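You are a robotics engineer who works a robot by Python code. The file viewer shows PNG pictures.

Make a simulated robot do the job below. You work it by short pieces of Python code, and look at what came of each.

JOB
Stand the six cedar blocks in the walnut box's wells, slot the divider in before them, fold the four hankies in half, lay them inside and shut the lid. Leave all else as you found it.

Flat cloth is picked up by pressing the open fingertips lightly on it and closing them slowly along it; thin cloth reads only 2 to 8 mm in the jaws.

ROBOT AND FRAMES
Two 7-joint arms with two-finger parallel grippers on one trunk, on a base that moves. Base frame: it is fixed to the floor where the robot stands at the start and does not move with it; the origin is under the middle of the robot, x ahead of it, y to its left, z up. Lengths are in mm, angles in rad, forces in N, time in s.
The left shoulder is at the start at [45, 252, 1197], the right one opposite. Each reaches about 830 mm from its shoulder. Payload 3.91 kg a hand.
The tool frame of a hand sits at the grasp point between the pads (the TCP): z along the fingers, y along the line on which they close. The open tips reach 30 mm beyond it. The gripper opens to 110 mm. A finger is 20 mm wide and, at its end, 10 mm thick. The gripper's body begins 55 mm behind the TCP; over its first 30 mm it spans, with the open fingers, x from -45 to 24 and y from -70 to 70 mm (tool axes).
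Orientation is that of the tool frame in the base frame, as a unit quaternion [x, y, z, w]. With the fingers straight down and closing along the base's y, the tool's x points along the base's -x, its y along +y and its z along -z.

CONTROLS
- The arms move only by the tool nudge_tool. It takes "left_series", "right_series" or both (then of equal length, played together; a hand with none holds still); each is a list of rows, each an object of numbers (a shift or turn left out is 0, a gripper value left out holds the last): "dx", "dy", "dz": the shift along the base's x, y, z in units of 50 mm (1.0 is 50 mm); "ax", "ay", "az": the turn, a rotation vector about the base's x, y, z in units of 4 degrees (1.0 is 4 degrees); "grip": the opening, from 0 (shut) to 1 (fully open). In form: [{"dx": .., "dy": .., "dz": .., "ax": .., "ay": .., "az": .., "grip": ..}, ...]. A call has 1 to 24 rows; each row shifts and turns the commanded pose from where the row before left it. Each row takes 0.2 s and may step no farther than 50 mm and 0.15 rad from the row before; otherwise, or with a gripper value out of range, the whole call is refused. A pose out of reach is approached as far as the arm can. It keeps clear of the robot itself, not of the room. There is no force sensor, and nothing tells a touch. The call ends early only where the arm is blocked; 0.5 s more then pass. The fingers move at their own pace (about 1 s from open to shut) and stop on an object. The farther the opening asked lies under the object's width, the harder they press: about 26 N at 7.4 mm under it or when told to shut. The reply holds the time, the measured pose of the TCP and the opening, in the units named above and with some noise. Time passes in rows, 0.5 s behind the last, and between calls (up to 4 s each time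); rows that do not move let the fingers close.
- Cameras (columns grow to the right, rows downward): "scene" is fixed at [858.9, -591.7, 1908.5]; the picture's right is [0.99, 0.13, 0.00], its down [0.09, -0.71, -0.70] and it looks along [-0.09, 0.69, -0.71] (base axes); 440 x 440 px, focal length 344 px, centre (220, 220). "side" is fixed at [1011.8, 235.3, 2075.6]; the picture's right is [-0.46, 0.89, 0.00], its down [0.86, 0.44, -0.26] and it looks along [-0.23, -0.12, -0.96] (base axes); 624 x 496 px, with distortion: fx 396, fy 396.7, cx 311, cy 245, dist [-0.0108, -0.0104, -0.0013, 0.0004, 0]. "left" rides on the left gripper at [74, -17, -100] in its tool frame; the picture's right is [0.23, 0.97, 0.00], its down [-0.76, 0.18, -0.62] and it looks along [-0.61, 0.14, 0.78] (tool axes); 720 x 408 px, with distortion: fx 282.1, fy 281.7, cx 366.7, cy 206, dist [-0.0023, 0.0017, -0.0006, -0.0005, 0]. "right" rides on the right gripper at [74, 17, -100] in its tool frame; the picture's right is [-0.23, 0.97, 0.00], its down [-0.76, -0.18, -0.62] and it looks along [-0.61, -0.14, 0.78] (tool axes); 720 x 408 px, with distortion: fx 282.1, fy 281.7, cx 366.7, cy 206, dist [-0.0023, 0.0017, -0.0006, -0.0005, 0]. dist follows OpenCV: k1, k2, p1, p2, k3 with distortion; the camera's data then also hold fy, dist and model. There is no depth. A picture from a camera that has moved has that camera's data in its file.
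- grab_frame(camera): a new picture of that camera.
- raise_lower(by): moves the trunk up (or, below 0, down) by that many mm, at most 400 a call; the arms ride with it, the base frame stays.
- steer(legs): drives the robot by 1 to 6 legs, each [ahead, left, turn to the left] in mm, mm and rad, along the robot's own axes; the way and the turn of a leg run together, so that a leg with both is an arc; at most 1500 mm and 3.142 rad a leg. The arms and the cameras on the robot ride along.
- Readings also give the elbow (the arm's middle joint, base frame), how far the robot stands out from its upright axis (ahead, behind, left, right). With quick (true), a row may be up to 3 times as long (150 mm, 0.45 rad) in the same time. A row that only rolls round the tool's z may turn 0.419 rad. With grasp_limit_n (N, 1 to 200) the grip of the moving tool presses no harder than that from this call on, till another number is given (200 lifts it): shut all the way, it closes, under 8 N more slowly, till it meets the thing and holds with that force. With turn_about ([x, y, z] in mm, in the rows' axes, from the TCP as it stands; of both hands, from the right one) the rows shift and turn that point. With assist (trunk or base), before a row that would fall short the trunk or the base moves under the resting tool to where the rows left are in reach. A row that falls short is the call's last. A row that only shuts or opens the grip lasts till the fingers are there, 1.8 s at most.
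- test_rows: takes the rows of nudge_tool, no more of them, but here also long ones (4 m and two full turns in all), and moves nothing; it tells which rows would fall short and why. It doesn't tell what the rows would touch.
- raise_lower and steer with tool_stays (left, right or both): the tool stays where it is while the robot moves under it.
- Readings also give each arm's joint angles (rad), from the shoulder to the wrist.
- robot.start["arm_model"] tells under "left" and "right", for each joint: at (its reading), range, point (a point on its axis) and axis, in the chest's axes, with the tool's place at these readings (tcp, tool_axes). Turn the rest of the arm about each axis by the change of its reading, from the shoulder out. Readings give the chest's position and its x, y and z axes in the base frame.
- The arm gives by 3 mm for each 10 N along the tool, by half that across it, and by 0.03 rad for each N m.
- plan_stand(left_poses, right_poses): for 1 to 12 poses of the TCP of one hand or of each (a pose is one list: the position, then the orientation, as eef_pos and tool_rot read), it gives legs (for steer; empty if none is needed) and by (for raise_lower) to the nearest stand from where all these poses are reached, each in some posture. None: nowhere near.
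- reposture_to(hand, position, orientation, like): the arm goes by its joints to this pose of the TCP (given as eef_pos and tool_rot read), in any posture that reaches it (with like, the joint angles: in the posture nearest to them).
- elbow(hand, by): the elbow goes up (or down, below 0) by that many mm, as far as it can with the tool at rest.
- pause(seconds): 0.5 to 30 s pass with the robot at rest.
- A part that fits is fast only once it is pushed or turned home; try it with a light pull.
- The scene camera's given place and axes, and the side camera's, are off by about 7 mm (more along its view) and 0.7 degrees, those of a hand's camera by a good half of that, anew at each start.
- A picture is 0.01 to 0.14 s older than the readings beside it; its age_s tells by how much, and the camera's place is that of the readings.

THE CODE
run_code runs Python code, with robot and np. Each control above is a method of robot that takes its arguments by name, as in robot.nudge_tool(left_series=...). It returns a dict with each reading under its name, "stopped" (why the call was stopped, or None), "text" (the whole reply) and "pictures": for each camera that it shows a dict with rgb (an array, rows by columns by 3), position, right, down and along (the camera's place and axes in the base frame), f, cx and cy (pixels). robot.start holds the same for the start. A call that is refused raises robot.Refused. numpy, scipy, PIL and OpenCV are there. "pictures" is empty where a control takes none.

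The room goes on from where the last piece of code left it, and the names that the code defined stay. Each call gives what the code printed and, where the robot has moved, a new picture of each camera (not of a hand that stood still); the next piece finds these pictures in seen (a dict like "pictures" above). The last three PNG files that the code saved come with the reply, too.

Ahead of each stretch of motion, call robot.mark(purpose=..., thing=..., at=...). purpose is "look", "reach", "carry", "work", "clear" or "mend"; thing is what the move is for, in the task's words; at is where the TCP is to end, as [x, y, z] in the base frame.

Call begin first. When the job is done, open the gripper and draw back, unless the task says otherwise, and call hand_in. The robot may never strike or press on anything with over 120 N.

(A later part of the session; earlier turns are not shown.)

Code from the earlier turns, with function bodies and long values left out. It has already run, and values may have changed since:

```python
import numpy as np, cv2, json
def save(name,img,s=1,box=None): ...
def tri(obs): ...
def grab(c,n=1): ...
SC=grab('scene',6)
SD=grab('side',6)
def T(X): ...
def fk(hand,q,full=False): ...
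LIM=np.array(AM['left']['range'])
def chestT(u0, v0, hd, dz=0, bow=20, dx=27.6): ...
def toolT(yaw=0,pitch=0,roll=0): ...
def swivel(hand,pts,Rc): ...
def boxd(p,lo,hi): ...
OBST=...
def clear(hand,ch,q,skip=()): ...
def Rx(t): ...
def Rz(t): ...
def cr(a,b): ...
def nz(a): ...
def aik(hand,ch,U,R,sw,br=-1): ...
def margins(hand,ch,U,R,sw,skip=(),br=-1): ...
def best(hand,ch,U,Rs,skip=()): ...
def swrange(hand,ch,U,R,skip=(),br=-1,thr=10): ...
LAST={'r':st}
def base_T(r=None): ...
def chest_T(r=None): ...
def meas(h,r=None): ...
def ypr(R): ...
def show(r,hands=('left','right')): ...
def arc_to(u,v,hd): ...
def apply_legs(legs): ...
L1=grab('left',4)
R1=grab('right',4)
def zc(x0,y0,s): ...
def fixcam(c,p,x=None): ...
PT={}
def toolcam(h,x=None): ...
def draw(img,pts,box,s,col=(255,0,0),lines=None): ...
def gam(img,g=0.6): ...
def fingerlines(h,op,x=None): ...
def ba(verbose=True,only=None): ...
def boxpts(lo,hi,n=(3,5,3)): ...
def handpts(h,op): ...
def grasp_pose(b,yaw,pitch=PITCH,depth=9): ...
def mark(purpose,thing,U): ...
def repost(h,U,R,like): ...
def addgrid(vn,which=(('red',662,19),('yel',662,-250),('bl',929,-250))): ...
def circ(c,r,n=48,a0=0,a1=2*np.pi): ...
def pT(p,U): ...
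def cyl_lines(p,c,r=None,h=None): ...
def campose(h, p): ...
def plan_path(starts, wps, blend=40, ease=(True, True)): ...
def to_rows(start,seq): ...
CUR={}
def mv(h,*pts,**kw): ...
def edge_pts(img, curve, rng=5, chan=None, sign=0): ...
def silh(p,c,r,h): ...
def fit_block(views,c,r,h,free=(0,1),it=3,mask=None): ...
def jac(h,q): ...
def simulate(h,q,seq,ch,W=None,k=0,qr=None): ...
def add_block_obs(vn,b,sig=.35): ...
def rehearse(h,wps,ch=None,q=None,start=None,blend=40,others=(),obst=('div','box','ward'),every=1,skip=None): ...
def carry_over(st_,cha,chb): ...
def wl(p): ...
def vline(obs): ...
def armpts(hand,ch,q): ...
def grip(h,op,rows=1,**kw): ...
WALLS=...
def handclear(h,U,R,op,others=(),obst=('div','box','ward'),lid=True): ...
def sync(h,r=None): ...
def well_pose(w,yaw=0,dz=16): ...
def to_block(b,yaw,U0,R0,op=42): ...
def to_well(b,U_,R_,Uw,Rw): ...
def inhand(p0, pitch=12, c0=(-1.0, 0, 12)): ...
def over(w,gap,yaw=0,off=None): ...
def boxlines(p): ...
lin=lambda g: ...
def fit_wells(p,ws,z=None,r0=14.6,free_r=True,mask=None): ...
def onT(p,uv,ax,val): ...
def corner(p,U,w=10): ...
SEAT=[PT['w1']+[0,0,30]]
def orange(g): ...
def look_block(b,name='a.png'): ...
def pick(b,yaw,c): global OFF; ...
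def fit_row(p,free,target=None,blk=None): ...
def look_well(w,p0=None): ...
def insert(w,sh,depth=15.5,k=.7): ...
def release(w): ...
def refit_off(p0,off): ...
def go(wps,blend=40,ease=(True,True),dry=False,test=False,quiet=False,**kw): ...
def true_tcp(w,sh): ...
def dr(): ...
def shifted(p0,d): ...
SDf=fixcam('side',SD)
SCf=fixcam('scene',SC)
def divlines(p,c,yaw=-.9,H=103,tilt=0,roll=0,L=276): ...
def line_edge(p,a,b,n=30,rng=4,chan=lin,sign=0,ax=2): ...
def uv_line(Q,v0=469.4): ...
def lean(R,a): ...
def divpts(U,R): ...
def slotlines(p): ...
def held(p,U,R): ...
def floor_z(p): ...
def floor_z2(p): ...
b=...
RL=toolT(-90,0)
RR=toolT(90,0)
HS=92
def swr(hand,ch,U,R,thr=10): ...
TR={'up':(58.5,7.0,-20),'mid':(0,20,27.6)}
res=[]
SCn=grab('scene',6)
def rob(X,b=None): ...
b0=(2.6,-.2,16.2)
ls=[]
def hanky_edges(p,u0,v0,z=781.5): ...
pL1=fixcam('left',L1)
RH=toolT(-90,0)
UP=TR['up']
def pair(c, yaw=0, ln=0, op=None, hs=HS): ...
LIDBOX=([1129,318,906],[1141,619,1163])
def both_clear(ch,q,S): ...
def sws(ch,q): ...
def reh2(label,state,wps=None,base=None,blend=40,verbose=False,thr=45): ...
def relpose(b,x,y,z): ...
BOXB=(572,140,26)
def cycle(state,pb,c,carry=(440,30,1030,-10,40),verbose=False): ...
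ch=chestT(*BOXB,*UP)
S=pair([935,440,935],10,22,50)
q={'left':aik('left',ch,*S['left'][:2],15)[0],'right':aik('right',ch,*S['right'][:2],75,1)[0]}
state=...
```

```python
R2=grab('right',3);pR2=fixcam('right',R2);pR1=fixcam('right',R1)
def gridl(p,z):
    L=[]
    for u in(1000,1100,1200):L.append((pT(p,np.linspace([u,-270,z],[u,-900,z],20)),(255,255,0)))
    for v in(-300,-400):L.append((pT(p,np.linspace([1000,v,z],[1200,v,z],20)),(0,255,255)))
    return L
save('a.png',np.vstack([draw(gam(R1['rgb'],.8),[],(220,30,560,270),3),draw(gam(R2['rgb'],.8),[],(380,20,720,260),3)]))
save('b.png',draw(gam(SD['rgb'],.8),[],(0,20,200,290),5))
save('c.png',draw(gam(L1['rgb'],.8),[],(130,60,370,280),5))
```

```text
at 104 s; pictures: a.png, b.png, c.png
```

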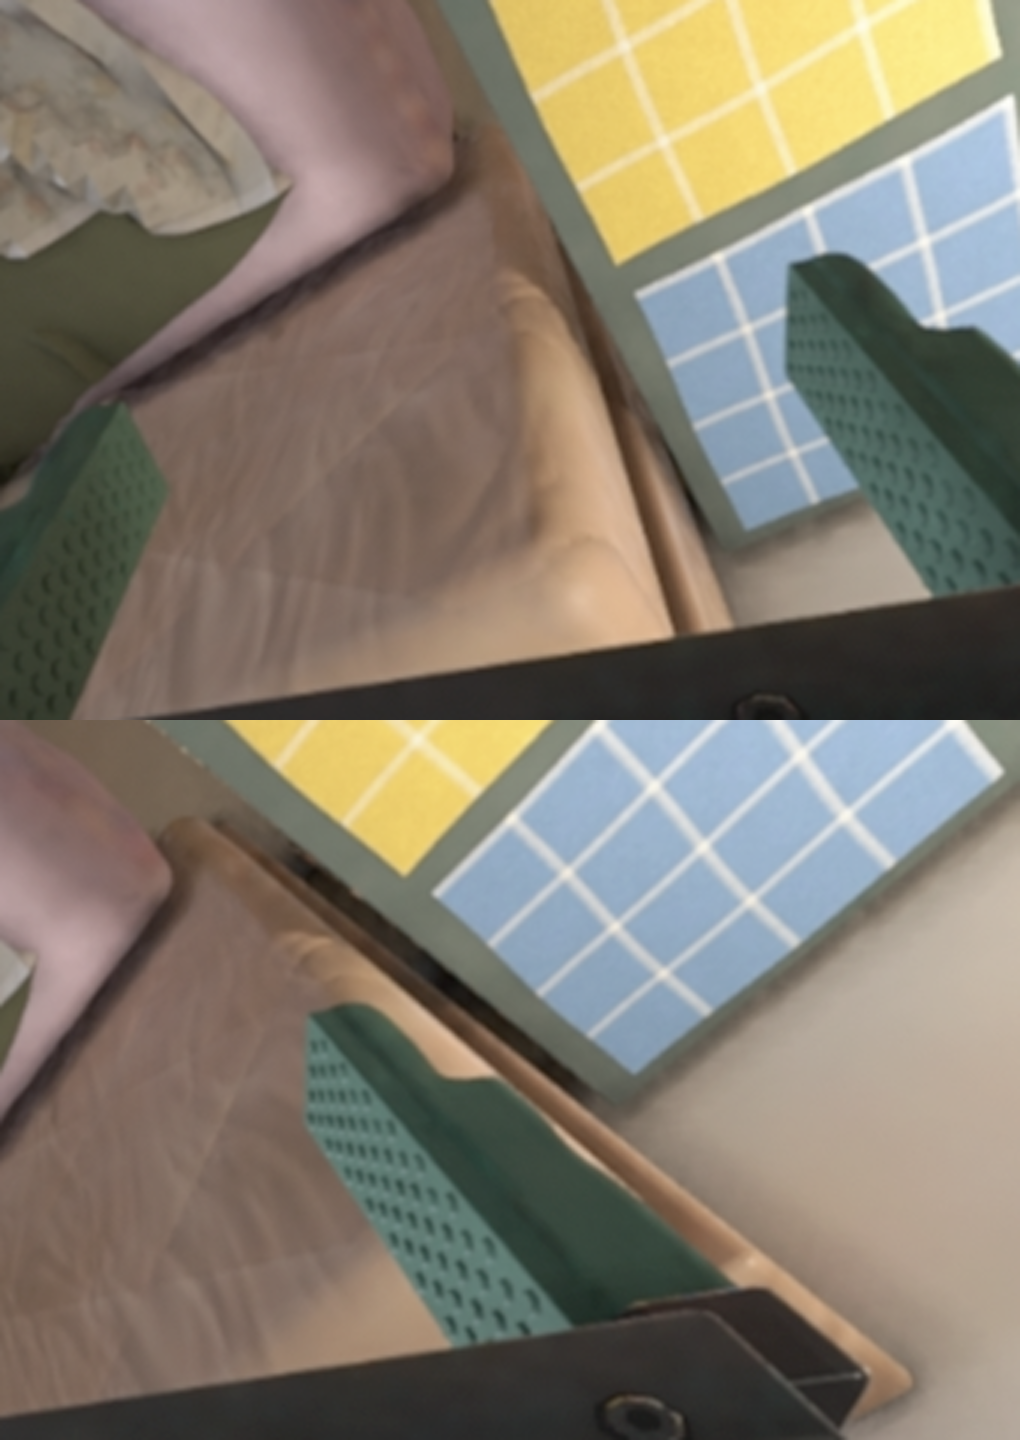

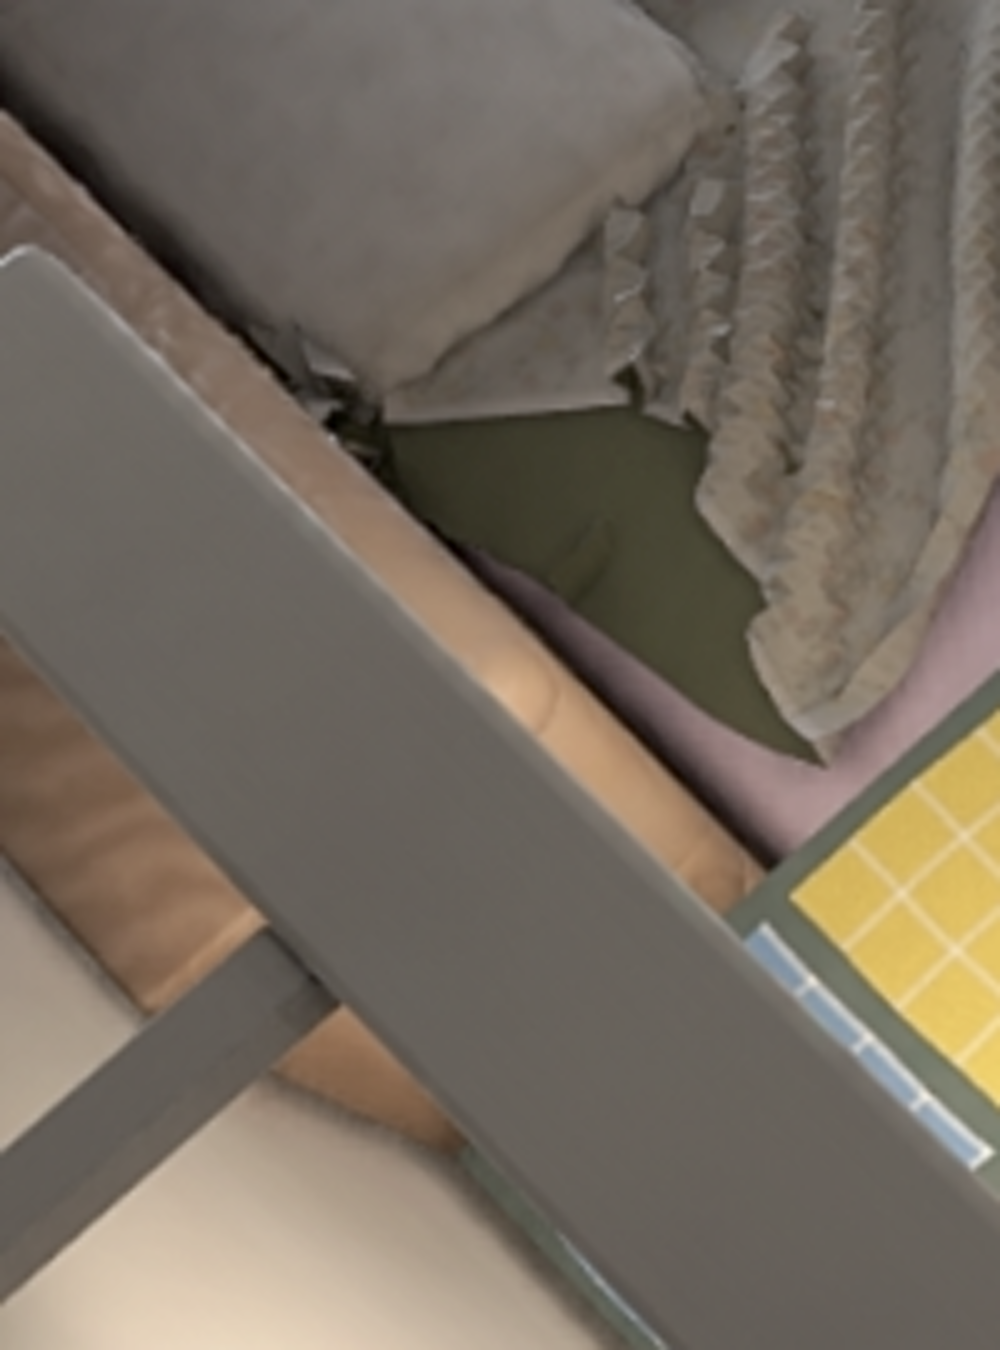

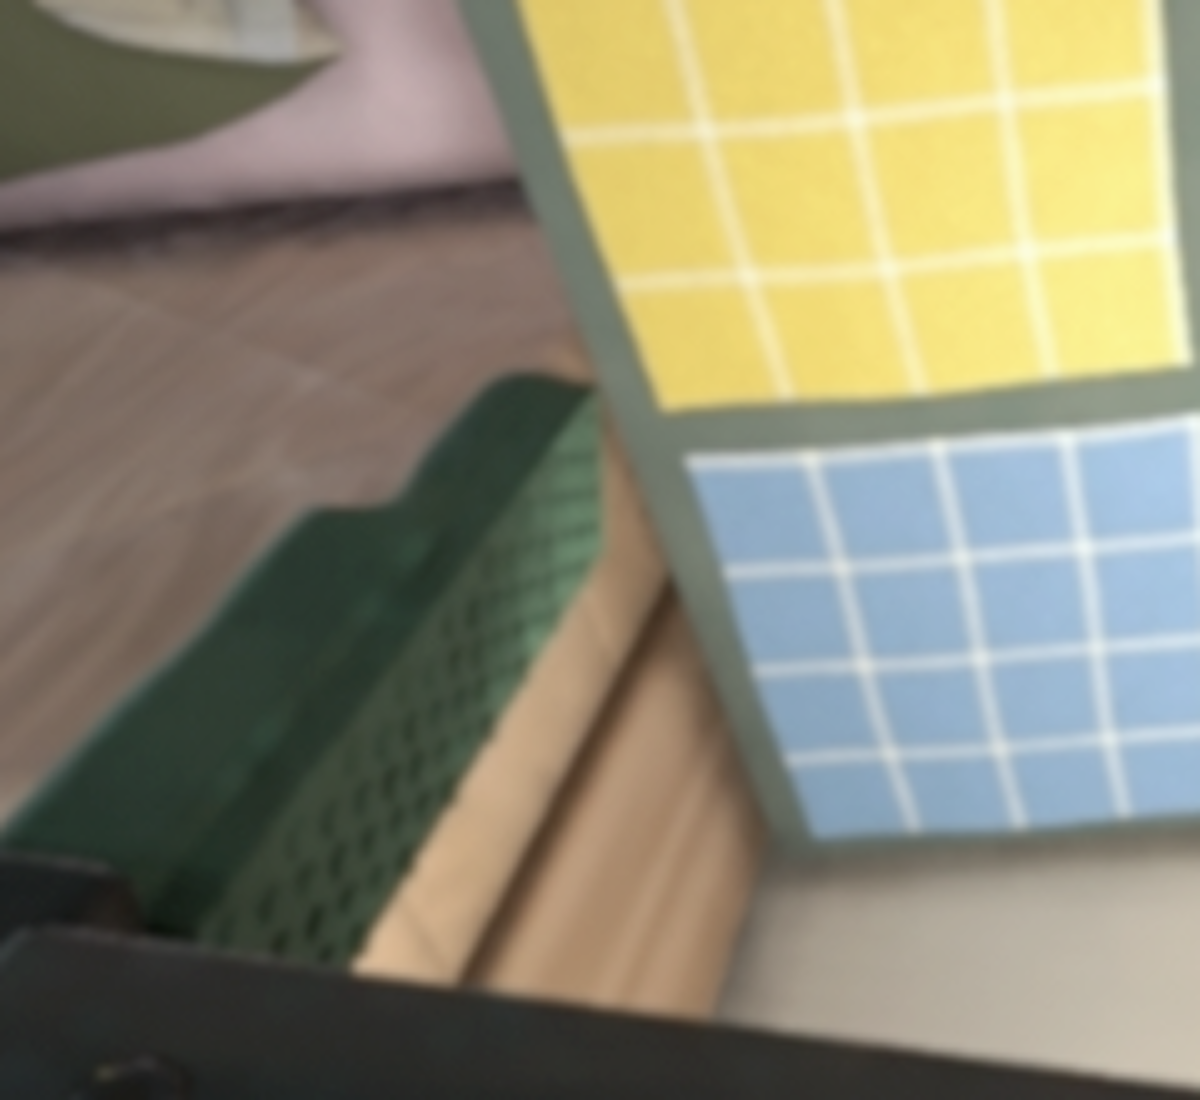

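```python
zr1=zc(220,30,3);zr2=zc(380,20,3);zs=zc(0,20,5);zl=zc(130,60,5)
for nm,o in {'top back':[(pR2,zr2(912,660)),(SDf,zs(150,1015))],'seam':[(pR1,zr1(620,565)),(SDf,zs(535,738)),(pL1,zl(445,960))],'low cushion':[(pR1,zr1(520,290)),(pR2,zr2(305,232)),(SDf,zs(735,875))]}.items():
    X,e=tri(o);print(nm,T(X),e)
print('back edge vline',vline([(pR2,zr2(900,650)),(pR2,zr2(640,420)),(pL1,zl(715,1005)),(pL1,zl(760,870)),(SDf,zs(280,1075)),(SDf,zs(450,1150)),(pR1,zr1(730,620))]))
print('groove',vline([(pR1,zr1(672,630)),(pR1,zr1(600,385)),(pL1,zl(470,980)),(pL1,zl(668,590)),(pR2,zr2(730,560))]))
print('table right edge',onT(pR1,zr1(715,550),2,780.5),onT(pR1,zr1(445,0),2,780.5),onT(pL1,zl(775,850),2,780.5))
```

```text
top back [1187.07 -285.86 1067.68] [2.0, 2.0]
seam [ 946.32 -285.08 1033.63] [26.0, 8.1, 31.6]
low cushion [ 911.98 -320.54  719.38] [6.5, 2.2, 4.5]
back edge vline (array([1183.61, -284.05]), array([ 3.13, -6.12,  1.13,  0.64, -1.97,  0.79,  1.84]))
groove (array([1026.41, -302.67]), array([ 0.82, -0.21, -0.28,  0.13, -0.48]))
table right edge [1170.7  -275.83  780.5 ] [ 710.32 -265.98  780.5 ] [1173.37 -274.11  780.5 ]
at 104 s; pictures: none, as the robot has not moved
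```

```python
OBST['head']=([912,-1500,0],[1192,-284,1110])
RH=toolT(90,0)
def pair(c,yaw=0,ln=0,op=None,hs=None,side=0):
    Y=Rz(np.radians(yaw));R=Y@lean(toolT(90,side),ln);c=np.array(c,float);hs=hs or HS
    return {h:(c+Y@[0,s*hs,0]-R@[0,0,30],R,op) for h,s in(('left',1),('right',-1))}
def both_clear(ch,q,S):
    o={}
    for h in q:
        for k,v in clear(h,ch,q[h]).items():o[h[0]+'.'+k]=v
        lm=np.minimum(q[h]-LIM[:,0],LIM[:,1]-q[h]);o[h[0]+'.j%d'%(lm.argmin()+1)]=lm.min()*250
        hc=handclear(h,S[h][0],S[h][1],S[h][2],(),('box','ward','wall','head'));o[h[0]+'.'+hc[1]]=hc[0]
        p,_=fk(h,q[h]);e=np.linalg.norm(ch[1]@p+ch[0]-S[h][0])
        if e>1.5:o[h[0]+'.ERR']=-e
        c=armpts(h,ch,q[h]);Y=c[1].copy();Y[:,0]-=(Y[:,2]-906)*.135;o[h[0]+'.armlid']=(boxd(Y,*LIDBOX)-c[2]).min()
    a=armpts('left',ch,q['left']);b=armpts('right',ch,q['right'])
    o['arms']=(np.linalg.norm(a[1][:,None]-b[1][None],axis=2)-a[2][:,None]-b[2][None]).min()
    return o
def lay_wps(side=0,zf=792):
    return [(pair([1030,469.4,1028],0,26,side=side),36),(pair([1040,469.4,zf+100],0,20,side=side),25),(pair([992,469.4,max(zf+58,846)],0,8,side=side),15),(pair([946,469.4,838],0,0,side=side),15)]
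for side in(0,10):
  for BOXB in((572,140,26),(560,115,27),(570,100,28),(565,90,30),(575,75,26)):
    if side==0 and BOXB[1]<90:continue
    ch=chestT(*BOXB,*UP);S=pair(relpose(BOXB,450,50,1030),BOXB[2]-12,40,0)
    q={'left':aik('left',ch,*S['left'][:2],15)[0],'right':aik('right',ch,*S['right'][:2],80)[0]}
    print(side,BOXB);stt=reh2('lay',(BOXB,ch,q,S),lay_wps(side),blend=25,thr=36)
    stt=reh2('clear',stt,[(pair([955,469.4,880],0,5,24,side=side),25),(pair([990,462,935],0,24,40,side=side),30)],thr=36)
```

```text
0 (572, 140, 26)
  lay      n17 {'l': 22, 'r': 63} mid [946. 469. 868.] {'l.ward': 10, 'l.handle': 17, 'l.trim': 0, 'r.j6': 35, 'l.fing-divider': 22, 'r.fing-divider': 22, 'l.motor-lside': 24, 'r.rail-rside': 34, 'r.rail-front': 16, 'l.rail-front': 16}
  clear    n6 {'l': 18, 'r': 72} mid [978. 462. 962.] {'l.ward': 7, 'l.handle': 2, 'l.trim': -3, 'l.rail-front': 26, 'r.rail-front': 26, 'l.fing-front': 26, 'r.fing-front': 26, 'r.fing-rside': 33}
0 (560, 115, 27)
  lay      n18 {'l': 23, 'r': 63} mid [946. 469. 868.] {'l.ward': 24, 'l.handle': 28, 'l.trim': 14, 'r.torso': 27, 'l.fing-divider': 20, 'r.fing-divider': 20, 'r.rail-rside': 34, 'l.motor-lside': 24, 'r.rail-front': 16, 'l.rail-front': 16}
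  clear    n6 {'l': 18, 'r': 72} mid [978. 462. 962.] {'l.ward': 25, 'l.handle': 14, 'l.trim': 14, 'l.rail-front': 26, 'r.torso': 29, 'r.rail-front': 26, 'l.fing-front': 26, 'r.fing-front': 26, 'r.fing-rside': 33}
0 (570, 100, 28)
  lay      n18 {'l': 23, 'r': 62} mid [946. 469. 868.] {'l.ward': 34, 'l.trim': 23, 'r.torso': 22, 'r.j6': 35, 'l.fing-divider': 21, 'r.fing-divider': 21, 'l.motor-lside': 24, 'r.rail-rside': 34, 'r.rail-front': 16, 'l.rail-front': 16}
  clear    n6 {'l': 19, 'r': 72} mid [978. 462. 962.] {'l.ward': 35, 'l.handle': 23, 'l.trim': 24, 'l.rail-front': 26, 'r.torso': 24, 'r.rail-front': 26, 'l.fing-front': 26, 'r.fing-front': 26, 'r.fing-rside': 33}
0 (565, 90, 30)
  lay      n18 {'l': 23, 'r': 62} mid [946. 469. 868.] {'l.trim': 33, 'r.torso': 23, 'r.j6': 35, 'l.fing-divider': 21, 'r.fing-divider': 21, 'l.motor-lside': 25, 'r.rail-rside': 34, 'r.rail-front': 16, 'l.rail-front': 16}
  clear    n6 {'l': 19, 'r': 72} mid [978. 462. 962.] {'l.handle': 32, 'l.trim': 35, 'l.rail-front': 26, 'r.torso': 26, 'r.rail-front': 26, 'l.fing-front': 26, 'r.fing-front': 26, 'r.fing-rside': 33}
10 (572, 140, 26)
  lay      n17 {'l': 25, 'r': 63} mid [946. 464. 868.] {'l.ward': 13, 'l.handle': 19, 'l.trim': 3, 'r.fing-rside': 31, 'l.fing-divider': 20, 'r.fing-divider': 20, 'r.rail-rside': 17, 'l.rail-front': 10, 'r.rail-front': 10}
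  clear    n6 {'l': 22, 'r': 71} mid [978. 457. 962.] {'l.ward': 12, 'l.handle': 2, 'l.trim': 1, 'l.rail-front': 20, 'r.rail-front': 20, 'l.fing-front': 26, 'r.fing-front': 26, 'r.fing-rside': 33}
10 (560, 115, 27)
  lay      n18 {'l': 25, 'r': 63} mid [946. 464. 868.] {'l.ward': 29, 'l.handle': 29, 'l.trim': 18, 'r.fing-rside': 31, 'l.fing-divider': 19, 'r.fing-divider': 19, 'r.rail-rside': 17, 'l.rail-front': 10, 'r.rail-front': 10}
  clear    n6 {'l': 22, 'r': 71} mid [978. 457. 962.] {'l.ward': 31, 'l.handle': 16, 'l.trim': 20, 'l.rail-front': 20, 'r.rail-front': 20, 'l.fing-front': 26, 'r.fing-front': 26, 'r.fing-rside': 33}
10 (570, 100, 28)
  lay      n18 {'l': 26, 'r': 62} mid [946. 464. 868.] {'l.trim': 27, 'r.fing-rside': 31, 'l.fing-divider': 19, 'r.fing-divider': 19, 'r.rail-rside': 17, 'l.rail-front': 10, 'r.rail-front': 10}
  clear    n6 {'l': 22, 'r': 71} mid [978. 457. 962.] {'l.handle': 25, 'l.trim': 29, 'l.rail-front': 20, 'r.rail-front': 20, 'l.fing-front': 26, 'r.fing-front': 26, 'r.fing-rside': 33}
10 (565, 90, 30)
  lay      n18 {'l': 26, 'r': 62} mid [946. 464. 868.] {'r.fing-rside': 31, 'l.fing-divider': 21, 'r.fing-divider': 21, 'r.rail-rside': 17, 'l.rail-front': 10, 'r.rail-front': 10}
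  clear    n6 {'l': 22, 'r': 71} mid [978. 457. 962.] {'l.handle': 34, 'l.rail-front': 20, 'r.rail-front': 20, 'l.fing-front': 26, 'r.fing-front': 26, 'r.fing-rside': 33}
10 (575, 75, 26)
  lay      n18 {'l': 27, 'r': 60} mid [946. 464. 868.] {'r.torso': 21, 'l.fing-divider': 21, 'r.fing-divider': 21, 'r.rail-rside': 17, 'l.rail-front': 10, 'r.rail-front': 10}
  clear    n6 {'l': 23, 'r': 70} mid [978. 457. 962.] {'l.handle': 35, 'l.rail-front': 20, 'r.torso': 23, 'r.rail-front': 20, 'l.fing-front': 26, 'r.fing-front': 26, 'r.fing-rside': 33}
at 104 s; pictures: none, as the robot has not moved
```

```python
BOXB=(562,95,32);YB=(432,-28,-20)
sync('right');dr();U0,R0_=CUR['left'][:2]
wp=[(U0+[0,0,34],R0_,None,16),(U0+[-40,-20,60],R0_,24,32),([905,170,975],lean(RH,16),50,42)]
q,s=rehearse('left',wp,others=SEAT,blend=25,every=2)
b=np.array(base_T())
for a in np.linspace(0,1,6)[1:]:
    ch=chestT(*(b+(np.array(YB)-b)*a),*UP);q=simulate('left',q,[s],ch)[-1];print(sws(ch,{'left':q}),q,{k:int(v) for k,v in clear('left',ch,q).items() if v<80})
qr0=np.array(LAST['r']['right_joint angles']);Ur0=ch[1]@fk('right',qr0)[0]+ch[0];print(Ur0)
for Ut,ln,sw in(([783,-222,905],8,80),([783,-222,940],15,85),([770,-225,980],20,85)):
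    q1,o=margins('right',ch,Ut,lean(RH,ln),sw);print(q1,min(o.values()),min(o,key=o.get));mx=0;w={}
    for a in np.linspace(0,1,13):
        qq=qr0+(q1-qr0)*a;p,R=fk('right',qq);X=ch[1]@p+ch[0];d=X-Ur0;n=nz(np.array(Ut)-Ur0);mx=max(mx,np.linalg.norm(d-n*np.clip(d@n,0,np.linalg.norm(np.array(Ut)-Ur0))))
        o=both_clear(ch,{'left':q,'right':qq},{'left':s,'right':(X,ch[1]@R,110)});o['hands']=np.linalg.norm(X-s[0])-120
        for k,v in o.items():w[k]=min(w.get(k,1e9),v)
    print('  off %.0f'%mx,{k:int(v) for k,v in w.items() if v<90})
```

```text
Traceback (most recent call last):
  File "code81", line 5, in <module>
    q,s=rehearse('left',wp,others=SEAT,blend=25,every=2)
        ~~~~~~~~^^^^^^^^^^^^^^^^^^^^^^^^^^^^^^^^^^^^^^^^
  File "code28", line 16, in rehearse
    o=clear(h,ch,qq,SKIP if skip is None else skip);lm=np.minimum(qq-LIM[:,0],LIM[:,1]-qq);p,_,pts,_=fk(h,qq,True);hc=handclear(h,U,R,g,others,obst)
                                                                                                                      ~~~~~~~~~^^^^^^^^^^^^^^^^^^^^^
  File "code34", line 12, in handclear
    else:o[n+'-'+k]=boxd(X,*OBST[k]).min()
                            ~~~~^^^
KeyError: 'div'
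at 104 s; pictures: none, as the robot has not moved
```

```python
OBST['div']=OBST['stand']
q,s=rehearse('left',wp,others=SEAT,blend=25,every=2)
b=np.array(base_T())
for a in np.linspace(0,1,6)[1:]:
    ch=chestT(*(b+(np.array(YB)-b)*a),*UP);q=simulate('left',q,[s],ch)[-1];print(sws(ch,{'left':q}),q,{k:int(v) for k,v in clear('left',ch,q).items() if v<80})
qr0=np.array(LAST['r']['right_joint angles']);Ur0=ch[1]@fk('right',qr0)[0]+ch[0];print(Ur0)
for Ut,ln,sw in(([783,-222,905],8,80),([783,-222,940],15,85),([770,-225,980],20,85)):
    q1,o=margins('right',ch,Ut,lean(RH,ln),sw);print(q1,min(o.values()),min(o,key=o.get));mx=0;w={}
    for a in np.linspace(0,1,13):
        qq=qr0+(q1-qr0)*a;p,R=fk('right',qq);X=ch[1]@p+ch[0];d=X-Ur0;n=nz(np.array(Ut)-Ur0);mx=max(mx,np.linalg.norm(d-n*np.clip(d@n,0,np.linalg.norm(np.array(Ut)-Ur0))))
        o=both_clear(ch,{'left':q,'right':qq},{'left':s,'right':(X,ch[1]@R,110)});o['hands']=np.linalg.norm(X-s[0])-120
        for k,v in o.items():w[k]=min(w.get(k,1e9),v)
    print('  off %.0f'%mx,{k:int(v) for k,v in w.items() if v<90})
```

```text
[1068.  469.  917.] [90.  4.  0.] sw 72 j6 0.47 err 0 {} (2.8, 'fing-divider')
[1054.  462.  952.] [90.  4.  0.] sw 70 j6 0.37 err 0 {} (20.4, 'fing-divider')
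[1012.  411.  970.] [90.  3. -2.] sw 67 j6 0.28 err 0 {} (48.6, 'fing-divider')
[979. 337. 972.] [90.  2. -6.] sw 65 j6 0.27 err 0 {} (32.5, 'fing-rside')
[946. 263. 973.] [ 90.   1. -11.] sw 63 j4 0.22 err 0 {} (54.1, 'fing-rside')
[913. 189. 975.] [ 90.   0. -15.] sw 62 j4 0.01 err 0 {} (122.3, 'fing-front')
[905. 170. 975.] [ 90.   0. -16.] sw 61 j4 0.00 err 8 {} (140.8, 'fing-front')
worst {'ward': 79, 'wall': 70, 'trim': 68, 'lim': 0, 'hand': 2} rows 12
{'l': 61} [-0.44  0.85  0.49  2.48  0.78 -1.79  2.64] {}
{'l': 62} [-0.24  0.95  0.28  2.41  0.8  -1.77  2.66] {}
{'l': 61} [-0.    0.98  0.04  2.34  0.8  -1.78  2.65] {}
{'l': 57} [ 0.23  0.93 -0.15  2.26  0.78 -1.81  2.6 ] {}
{'l': 53} [ 0.4   0.84 -0.3   2.17  0.75 -1.84  2.53] {}
[ 714.95 -253.89 1294.79]
[ 1.28  0.44 -1.58  1.8   1.04 -1.41 -0.52] 115.35140213746575 head
  off 234 {'l.j6': 42, 'r.j6': -2, 'r.fing-head': 78, 'r.rail-head': 66, 'r.cam-head': 27}
[ 1.39  0.48 -1.65  1.93  1.   -1.36 -0.4 ] 132.47756033432506 torso
  off 224 {'l.j6': 42, 'r.j6': -2, 'r.fing-head': 78, 'r.rail-head': 79, 'r.cam-head': 45}
[ 1.43  0.54 -1.62  2.08  0.96 -1.4  -0.33] 107.42020262382668 j4
  off 214 {'l.j6': 42, 'r.j6': -2, 'r.fing-head': 86, 'r.cam-head': 79}
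at 104 s; pictures: none, as the robot has not moved
```

```python
out=[]
for Ut in([720,-230,1000],[740,-220,1040],[760,-220,1000],[720,-230,940],[740,-230,960],[760,-200,1080],[700,-250,1020]):
  for ln,yw in((15,0),(30,0),(20,-30),(30,-30),(40,-20)):
    for sw in(70,85,100):
        Rt=Rz(np.radians(yw))@lean(RH,ln);q1,o=margins('right',ch,Ut,Rt,sw)
        if q1 is None or min(o.values())<25:continue
        mx=0;hd=1e9
        for a in np.linspace(0,1,11):
            qq=qr0+(q1-qr0)*a;p,R=fk('right',qq);X=ch[1]@p+ch[0];d=X-Ur0;n=nz(np.array(Ut)-Ur0);mx=max(mx,np.linalg.norm(d-n*np.clip(d@n,0,np.linalg.norm(np.array(Ut)-Ur0))))
            hd=min(hd,handclear('right',X,ch[1]@R,110,(),('head',))[0])
        out.append((round(mx),int(hd),Ut,ln,yw,sw,q1.round(2)))
out.sort(key=lambda x:x[0])
for o in out[:12]:print(o)
```

```text
(189, 107, [720, -230, 940], 30, 0, 70, array([ 1.02,  0.65, -1.45,  2.28,  0.49, -1.49, -0.37]))
(192, 99, [740, -230, 960], 30, 0, 70, array([ 1.07,  0.62, -1.41,  2.25,  0.56, -1.51, -0.39]))
(196, 110, [720, -230, 1000], 30, 0, 70, array([ 1.12,  0.64, -1.36,  2.37,  0.64, -1.62, -0.35]))
(198, 86, [720, -230, 940], 15, 0, 70, array([ 1.09,  0.59, -1.39,  2.16,  0.83, -1.59, -0.44]))
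(198, 108, [720, -230, 940], 30, 0, 85, array([ 1.31,  0.65, -1.75,  2.28,  0.55, -1.37, -0.15]))
(200, 99, [740, -230, 960], 30, 0, 85, array([ 1.35,  0.63, -1.7 ,  2.25,  0.63, -1.38, -0.19]))
(200, 107, [700, -250, 1020], 15, 0, 85, array([ 1.48,  0.7 , -1.56,  2.32,  1.12, -1.52, -0.29]))
(201, 92, [700, -250, 1020], 15, 0, 70, array([ 1.19,  0.66, -1.25,  2.32,  1.03, -1.73, -0.41]))
(203, 128, [720, -230, 1000], 30, 0, 85, array([ 1.41,  0.66, -1.66,  2.37,  0.72, -1.46, -0.16]))
(204, 82, [740, -230, 960], 15, 0, 70, array([ 1.14,  0.56, -1.36,  2.12,  0.89, -1.61, -0.47]))
(205, 97, [760, -220, 1000], 30, 0, 70, array([ 1.17,  0.56, -1.36,  2.23,  0.68, -1.58, -0.39]))
(205, 84, [720, -230, 940], 15, 0, 85, array([ 1.36,  0.6 , -1.68,  2.16,  0.92, -1.41, -0.29]))
at 104 s; pictures: none, as the robot has not moved
```

```python
wp=[(U0+[0,0,34],R0_,None,16),(U0+[-40,-20,60],R0_,24,32),([922,200,968],lean(RH,15),50,42)]
mark('clear','divider',[922,200,968])
r=mv('left',*wp,blend=25)
SDd=grab('side',6);SCd=grab('scene',6)
dl=lambda p:[pT(p,np.linspace([u,331.5,901],[u,607.5,901],10)) for u in(1065.5,1071.5)]
save('a.png',np.hstack([draw(gam(SDd['rgb'],.8),[],(205,300,355,450),5),draw(gam(SCd['rgb'],.8),[],(260,200,410,350),5,(0,255,255),dl(SCf)[:1])]))
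mark('reach','yellow hanky',[922,200,968])
leg=arc_to(*YB);print(leg)
r=robot.steer(legs=[leg],tool_stays='left');show(r);sync('left');sync('right')
```

```text
t 107.1 stopped None base [448.7 -21.  -45. ] chest [ 435.2   -6.5 1263. ] bow 6.9 out [398.0, 280.0, 555.0, 457.0]
  left [922.7 202.6 965.3] ypr [ 89.9  -0.1 -15.4] open 50.5 q [-0.64  0.68  0.76  2.46  0.79 -1.73  2.46] sw 62 elbow [ 674.  429. 1068.] {}
   err left [ 1.71  1.21 -1.07] [-0.02 -0.31 -0.07] rows 11
[-10.417085427971598, -14.94572858940903, 0.4356814692820415]
t 111.1 stopped None base [432.6 -26.4 -19.7] chest [ 416.4  -19.5 1262.8] bow 6.9 out [430.0, 280.0, 586.0, 457.0]
  left [923.5 202.6 966.1] ypr [ 90.3  -0.1 -15.1] open 50.5 q [ 0.35  0.88 -0.23  2.1   0.78 -1.77  2.45] sw 55 elbow [ 677.  423. 1056.] {}
  right [ 719.8 -250.7 1291.8] ypr [-19.6  -0.1  -0.1] open 110.3 q [ 1.92  0.49 -1.14  1.86 -1.2   2.01 -1.65] sw 79 elbow [ 581. -488. 1339.] {}
at 111 s; pictures: scene, right, left, side, a.png
```

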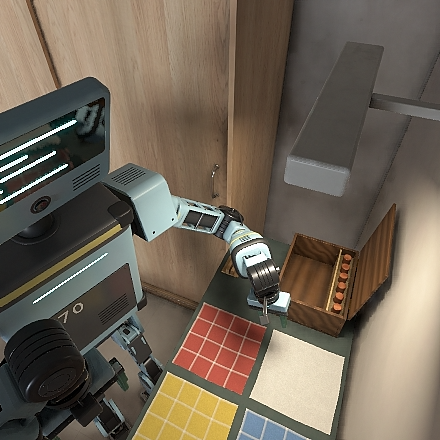

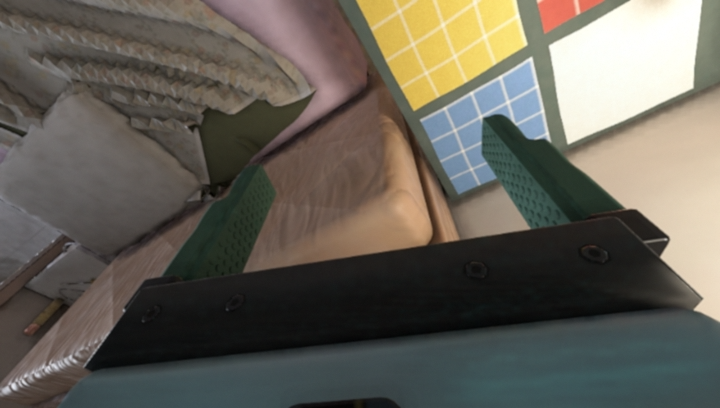

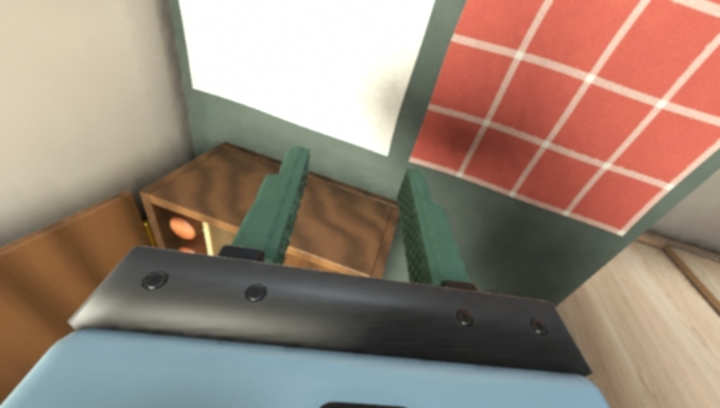

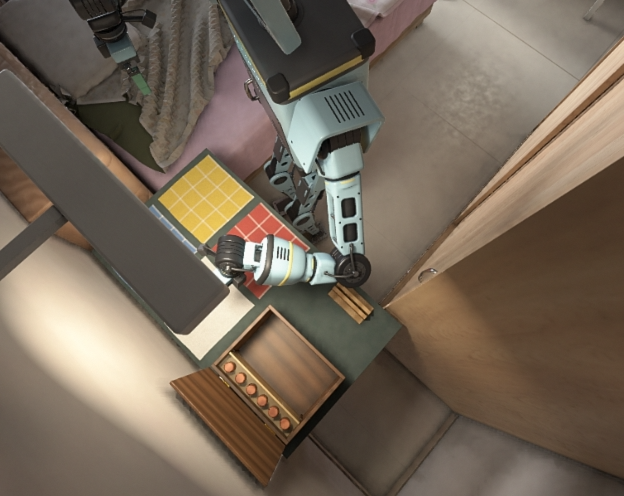

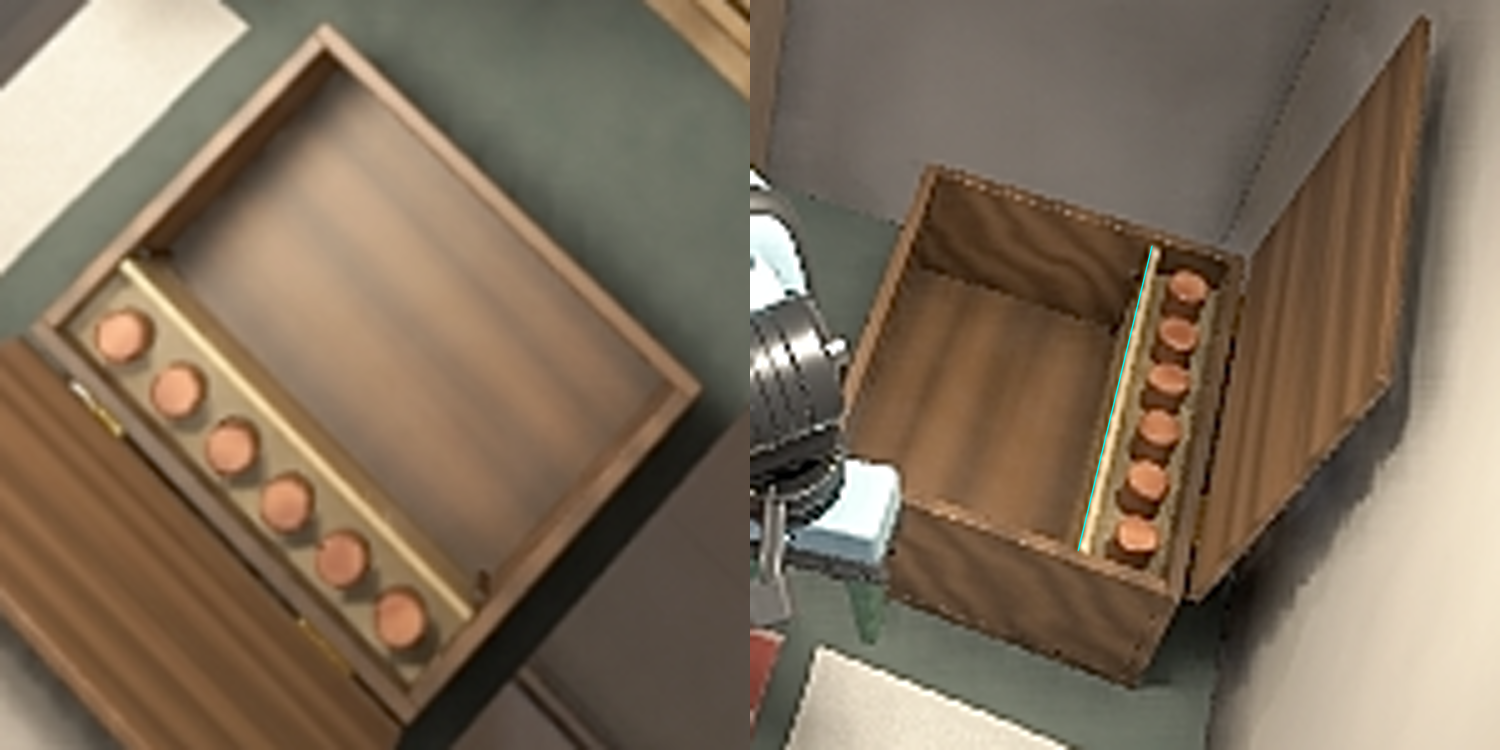

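```python
ch=chest_T();Ut=np.array([722,-230,945.]);Rt=lean(RH,30);q1,o=margins('right',ch,Ut,Rt,76);print(q1)
mark('reach','yellow hanky',Ut)
try:
    r=repost('right',Ut,Rt,q1);show(r)
except robot.Refused as e: print('refused',e)
sync('left');sync('right');print(CUR['right'][0],CUR['left'][0])
def now():
    r=LAST['r'];return (tuple(base_T()),chest_T(),{h:np.array(r[h+'_joint angles']) for h in('left','right')},{h:CUR[h] for h in('left','right')})
cY=np.array([782.5,-129,781.])
stt=reh2('reach',now(),[(pair(cY+[0,0,45],0,3,50),40),(pair(cY,0,0,50),20)],verbose=True)
stt=reh2('lift',stt,[(pair(cY+[0,0,125],0,16,0),22),(pair(relpose(YB,440,60,1030),YB[2]-8,40),36)],verbose=True)
```

```text
[ 1.14  0.67 -1.56  2.3   0.52 -1.46 -0.28]
t 116.7 stopped None base [432.6 -26.4 -19.7] chest [ 414.6  -20.  1261.8] bow 7.1 out [430.0, 280.0, 586.0, 497.0]
  left [923.6 202.8 965.9] ypr [ 90.3  -0.2 -15.1] open 50.5 q [ 0.35  0.88 -0.23  2.11  0.78 -1.77  2.45] sw 55 elbow [ 677.  423. 1056.] {}
  right [ 723.2 -229.7  944.6] ypr [ 90.   -0.1 -30.1] open 110.3 q [ 1.15  0.67 -1.57  2.3   0.52 -1.45 -0.27] sw 77 elbow [ 511. -517. 1112.] {}
[ 722.3  -229.06  945.22] [922.26 202.86 966.94]
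      [913. 188. 960.] {'l': 53, 'r': 76} {}
      [895. 157. 946.] {'l': 51, 'r': 76} {'l.j6': 42}
      [877. 127. 932.] {'l': 48, 'r': 76} {'l.j6': 33}
      [859.  96. 918.] {'l': 44, 'r': 76} {'l.j6': 26}
      [841.  66. 903.] {'l': 41, 'r': 76} {'l.j6': 21}
      [823.  35. 889.] {'l': 37, 'r': 76} {'l.j6': 18}
      [805.   5. 875.] {'l': 34, 'r': 76} {'l.j6': 18}
      [789. -23. 860.] {'l': 31, 'r': 76} {'l.j6': 21}
      [782. -36. 840.] {'l': 29, 'r': 76} {'l.j6': 31}
      [782. -37. 821.] {'l': 29, 'r': 76} {'l.j6': 44}
      [782. -37. 811.] {'l': 30, 'r': 76} {}
  reach    n11 {'l': 30, 'r': 76} mid [ 782. -129.  811.] {'l.j6': 18}
      [782. -37. 821.] {'l': 30, 'r': 76} {'l.j6': 44}
      [780. -37. 842.] {'l': 30, 'r': 76} {'l.j6': 33}
      [779. -37. 862.] {'l': 30, 'r': 76} {'l.j6': 20}
      [778. -37. 882.] {'l': 30, 'r': 76} {'l.j6': 8}
      [777. -37. 903.] {'l': 30, 'r': 76} {'l.j6': 0, 'l.ERR': -2}
      [780. -37. 927.] {'l': 33, 'r': 76} {'l.j6': 0, 'l.ERR': -10}
      [793. -36. 953.] {'l': 37, 'r': 75} {'l.j6': 0, 'l.ERR': -9}
      [815. -35. 975.] {'l': 40, 'r': 75} {'l.j6': 0}
      [837. -34. 998.] {'l': 43, 'r': 74} {'l.j6': 14}
      [ 859.  -33. 1020.] {'l': 46, 'r': 74} {'l.j6': 34}
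      [ 881.  -32. 1042.] {'l': 48, 'r': 74} {'r.j6': 37}
      [ 892.  -32. 1053.] {'l': 49, 'r': 74} {'r.j6': 25}
  lift     n12 {'l': 49, 'r': 74} mid [ 849. -113. 1053.] {'l.j6': 0, 'r.j6': 25, 'l.ERR': -10}
at 117 s; pictures: scene, right, side
```

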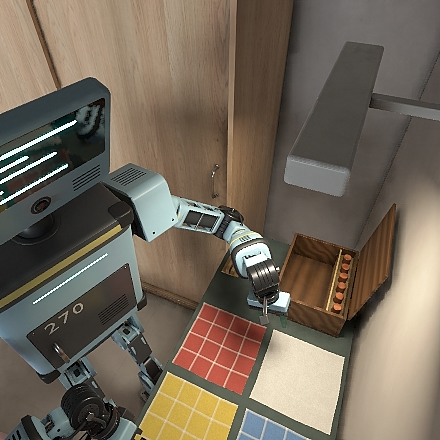

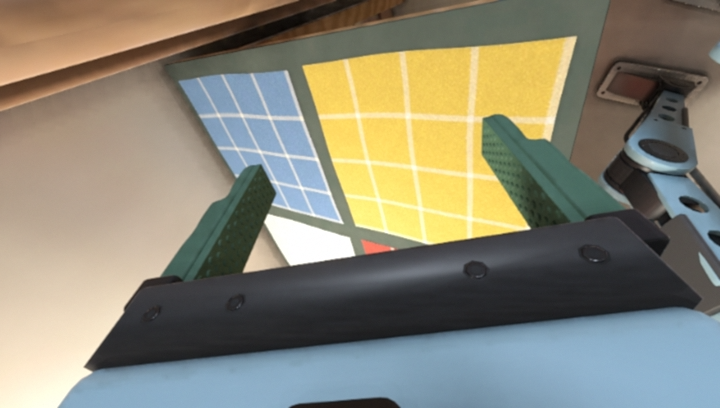

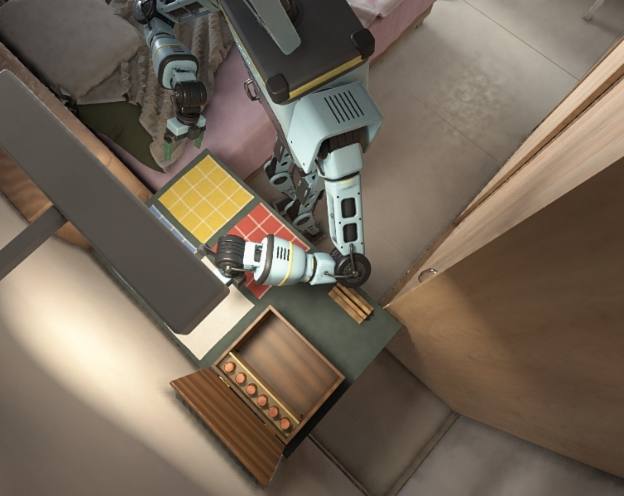

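```python
print(OBST,WALLS,LIM,HS)
P={c:grab(c,3) for c in('scene','side','left','right')}
save('a.png',P['scene']['rgb'],2);save('b.png',P['side']['rgb'],2);save('c.png',np.vstack([P['left']['rgb'],P['right']['rgb']]),1.3)
```

```text
{'ward': ([-2000, 591, 0], [637, 1300, 2200]), 'handle': ([553, 565, 995], [577, 600, 1155]), 'box': ([891, 317, 778], [1130, 620, 906]), 'table': ([646, -270, 740], [1190, 662, 779]), 'wall': ([1192, -2000, 0], [1500, 2000, 2500]), 'lamp': ([920, 0, 1630], [995, 402, 1690]), 'trim': ([605, 580, 0], [637, 620, 2200]), 'stand': ([665, 415, 778], [740, 560, 808]), 'head': ([912, -1500, 0], [1192, -284, 1110]), 'div': ([665, 415, 778], [740, 560, 808])} {'front': ([891, 317, 780], [901, 619, 906]), 'back': ([1119, 317, 780], [1130, 619, 906]), 'rside': ([891, 317, 780], [1130, 329, 906]), 'lside': ([891, 608, 780], [1130, 619, 906]), 'rack': ([1074, 320, 780], [1125, 615, 872]), 'divider': ([1065, 330, 790], [1072, 609, 901]), 'floor': ([891, 317, 780], [1130, 619, 792])} [[-1.15  2.97]
 [-0.4   2.57]
 [-2.57  2.57]
 [ 0.03  2.51]
 [-2.86  2.86]
 [-2.01  2.01]
 [-3.    3.  ]] 92
at 117 s; pictures: a.png, b.png, c.png
```

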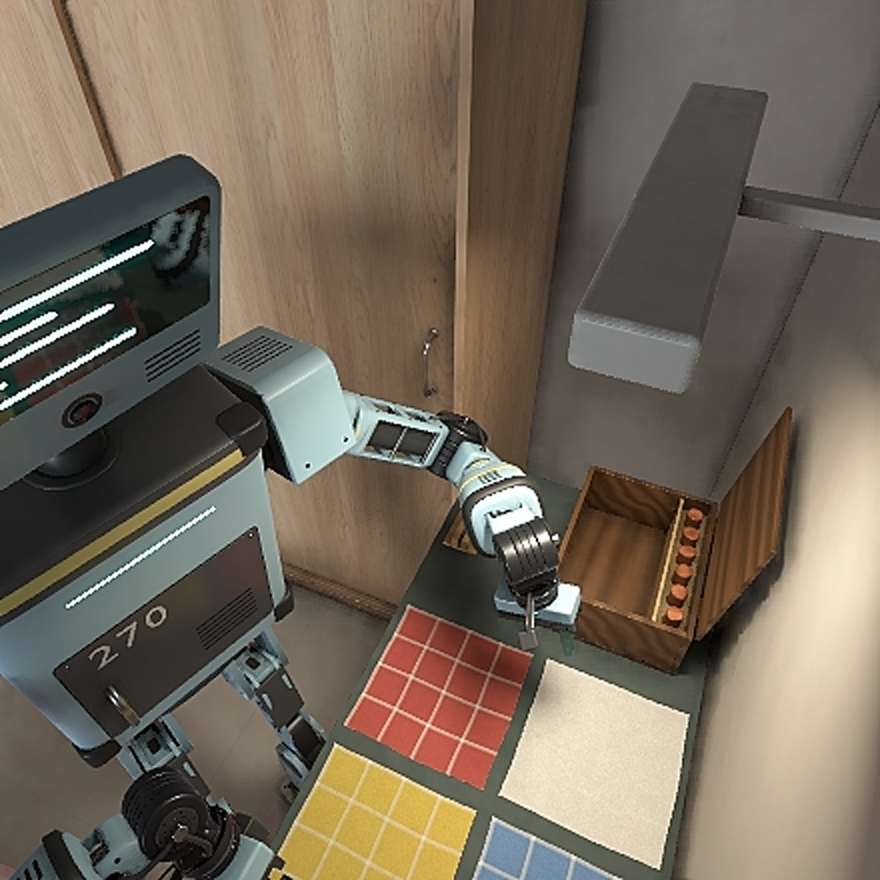

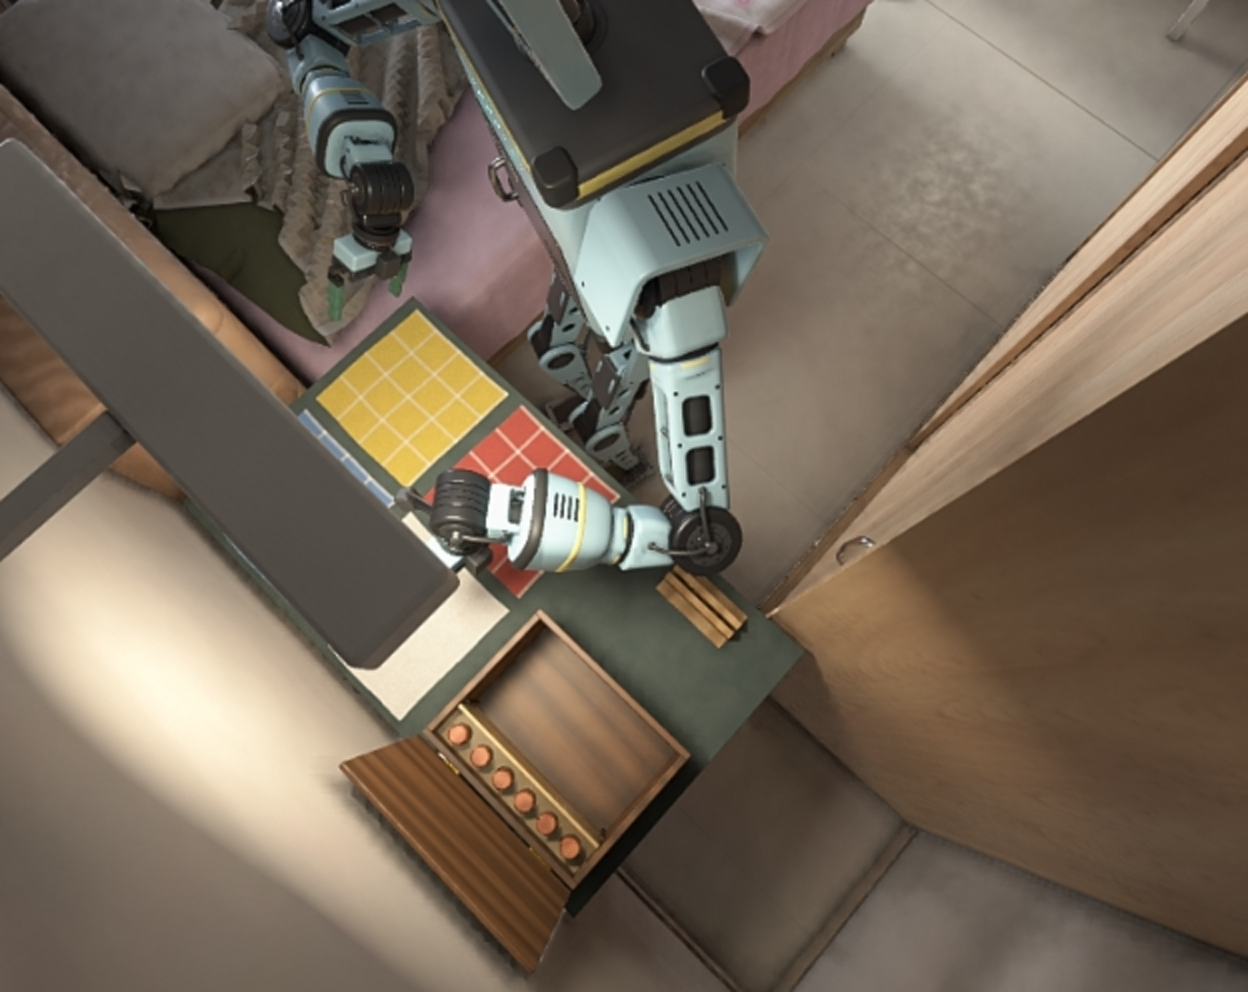

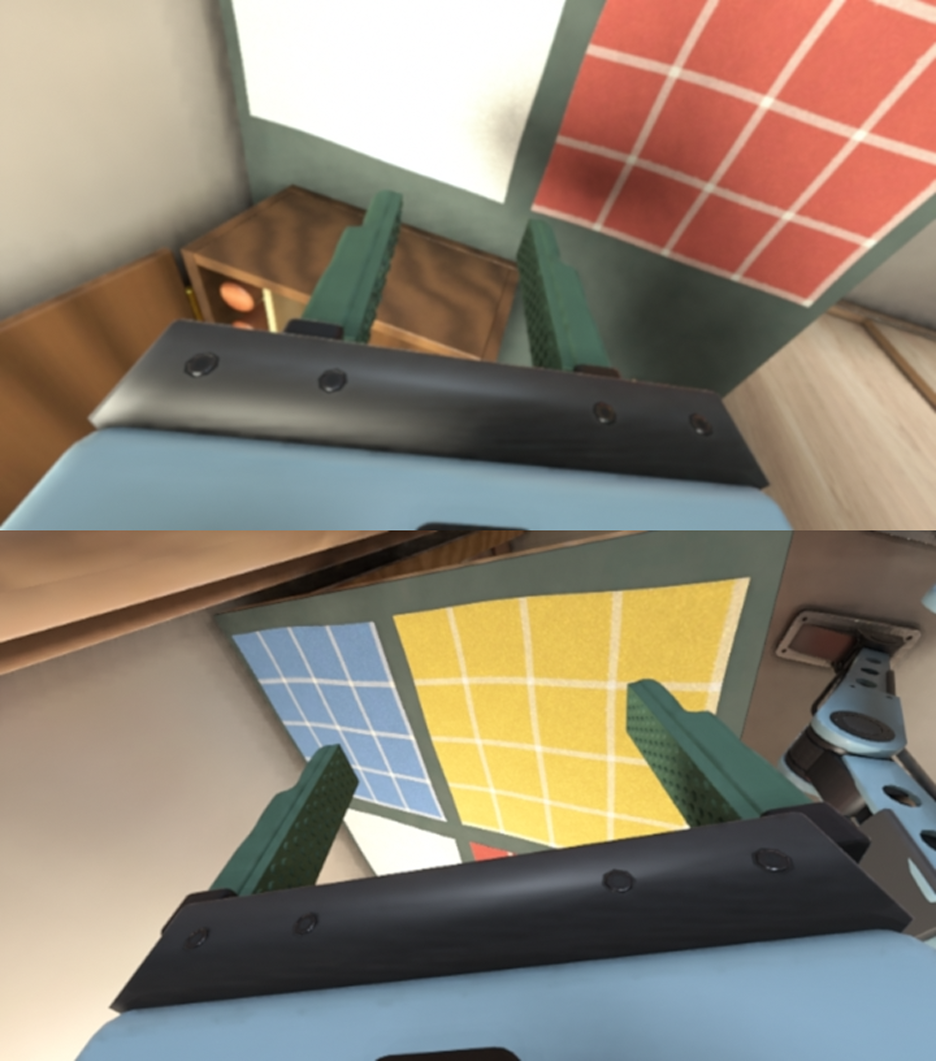

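```python
cY=np.array([781.5,-129,781.])
s0=now();print(s0[0],YB,BOXB)
s1=reh2('reach',s0,wps=[(pair(cY+[0,0,45],0,3,50),40),(pair(cY,0,0,50),20)])
for lab,w in {'A':[(pair(cY+[5,0,40],0,10,0),20),(pair(cY+[20,0,130],0,28,0),25),(pair(relpose(YB,445,55,1030),-25,40,0),40)],
 'B':[(pair(cY+[5,0,40],0,10,0),20),(pair(cY+[30,0,130],0,30,0),25),(pair(relpose(YB,450,55,1030),-28,40,0),40)],
 'C':[(pair(cY+[0,0,40],0,12,0),20),(pair(cY+[10,0,125],0,34,0),25),(pair(relpose(YB,450,55,1030),-28,42,0),40)]}.items():
    s2=reh2(lab,s1,wps=w,verbose=(lab=='B'))
print(relpose(YB,450,55,1030))
```

```text
(np.float64(432.6286906115352), np.float64(-26.373017645855043), np.float64(-19.695270636650285)) (432, -28, -20) (562, 95, 32)
  reach    n11 {'l': 29, 'r': 76} mid [ 782. -129.  811.] {'l.j6': 17}
  A        n11 {'l': 45, 'r': 72} mid [ 851. -120. 1053.] {'l.j6': 0, 'r.j6': 36}
      [781. -37. 819.] {'l': 30, 'r': 76} {}
      [781. -37. 835.] {'l': 30, 'r': 76} {'l.j6': 40}
      [783. -37. 853.] {'l': 30, 'r': 76} {'l.j6': 33}
      [785. -37. 873.] {'l': 31, 'r': 76} {'l.j6': 25}
      [789. -37. 895.] {'l': 32, 'r': 76} {'l.j6': 16}
      [795. -37. 920.] {'l': 34, 'r': 76} {'l.j6': 7}
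      [810. -37. 950.] {'l': 36, 'r': 75} {'l.j6': 5}
      [834. -38. 979.] {'l': 40, 'r': 74} {'l.j6': 17}
      [ 860.  -39. 1009.] {'l': 43, 'r': 72} {'l.j6': 35}
      [ 887.  -40. 1038.] {'l': 45, 'r': 71} {'r.j6': 42}
      [ 900.  -40. 1053.] {'l': 46, 'r': 71} {'r.j6': 26}
  B        n11 {'l': 46, 'r': 71} mid [ 857. -121. 1053.] {'l.j6': 5, 'r.j6': 26}
  C        n12 {'l': 47, 'r': 69} mid [ 856. -121. 1052.] {'l.torso': 40, 'l.j6': 6, 'r.j6': 21}
[ 873.67 -130.23 1030.  ]
at 117 s; pictures: none, as the robot has not moved
```

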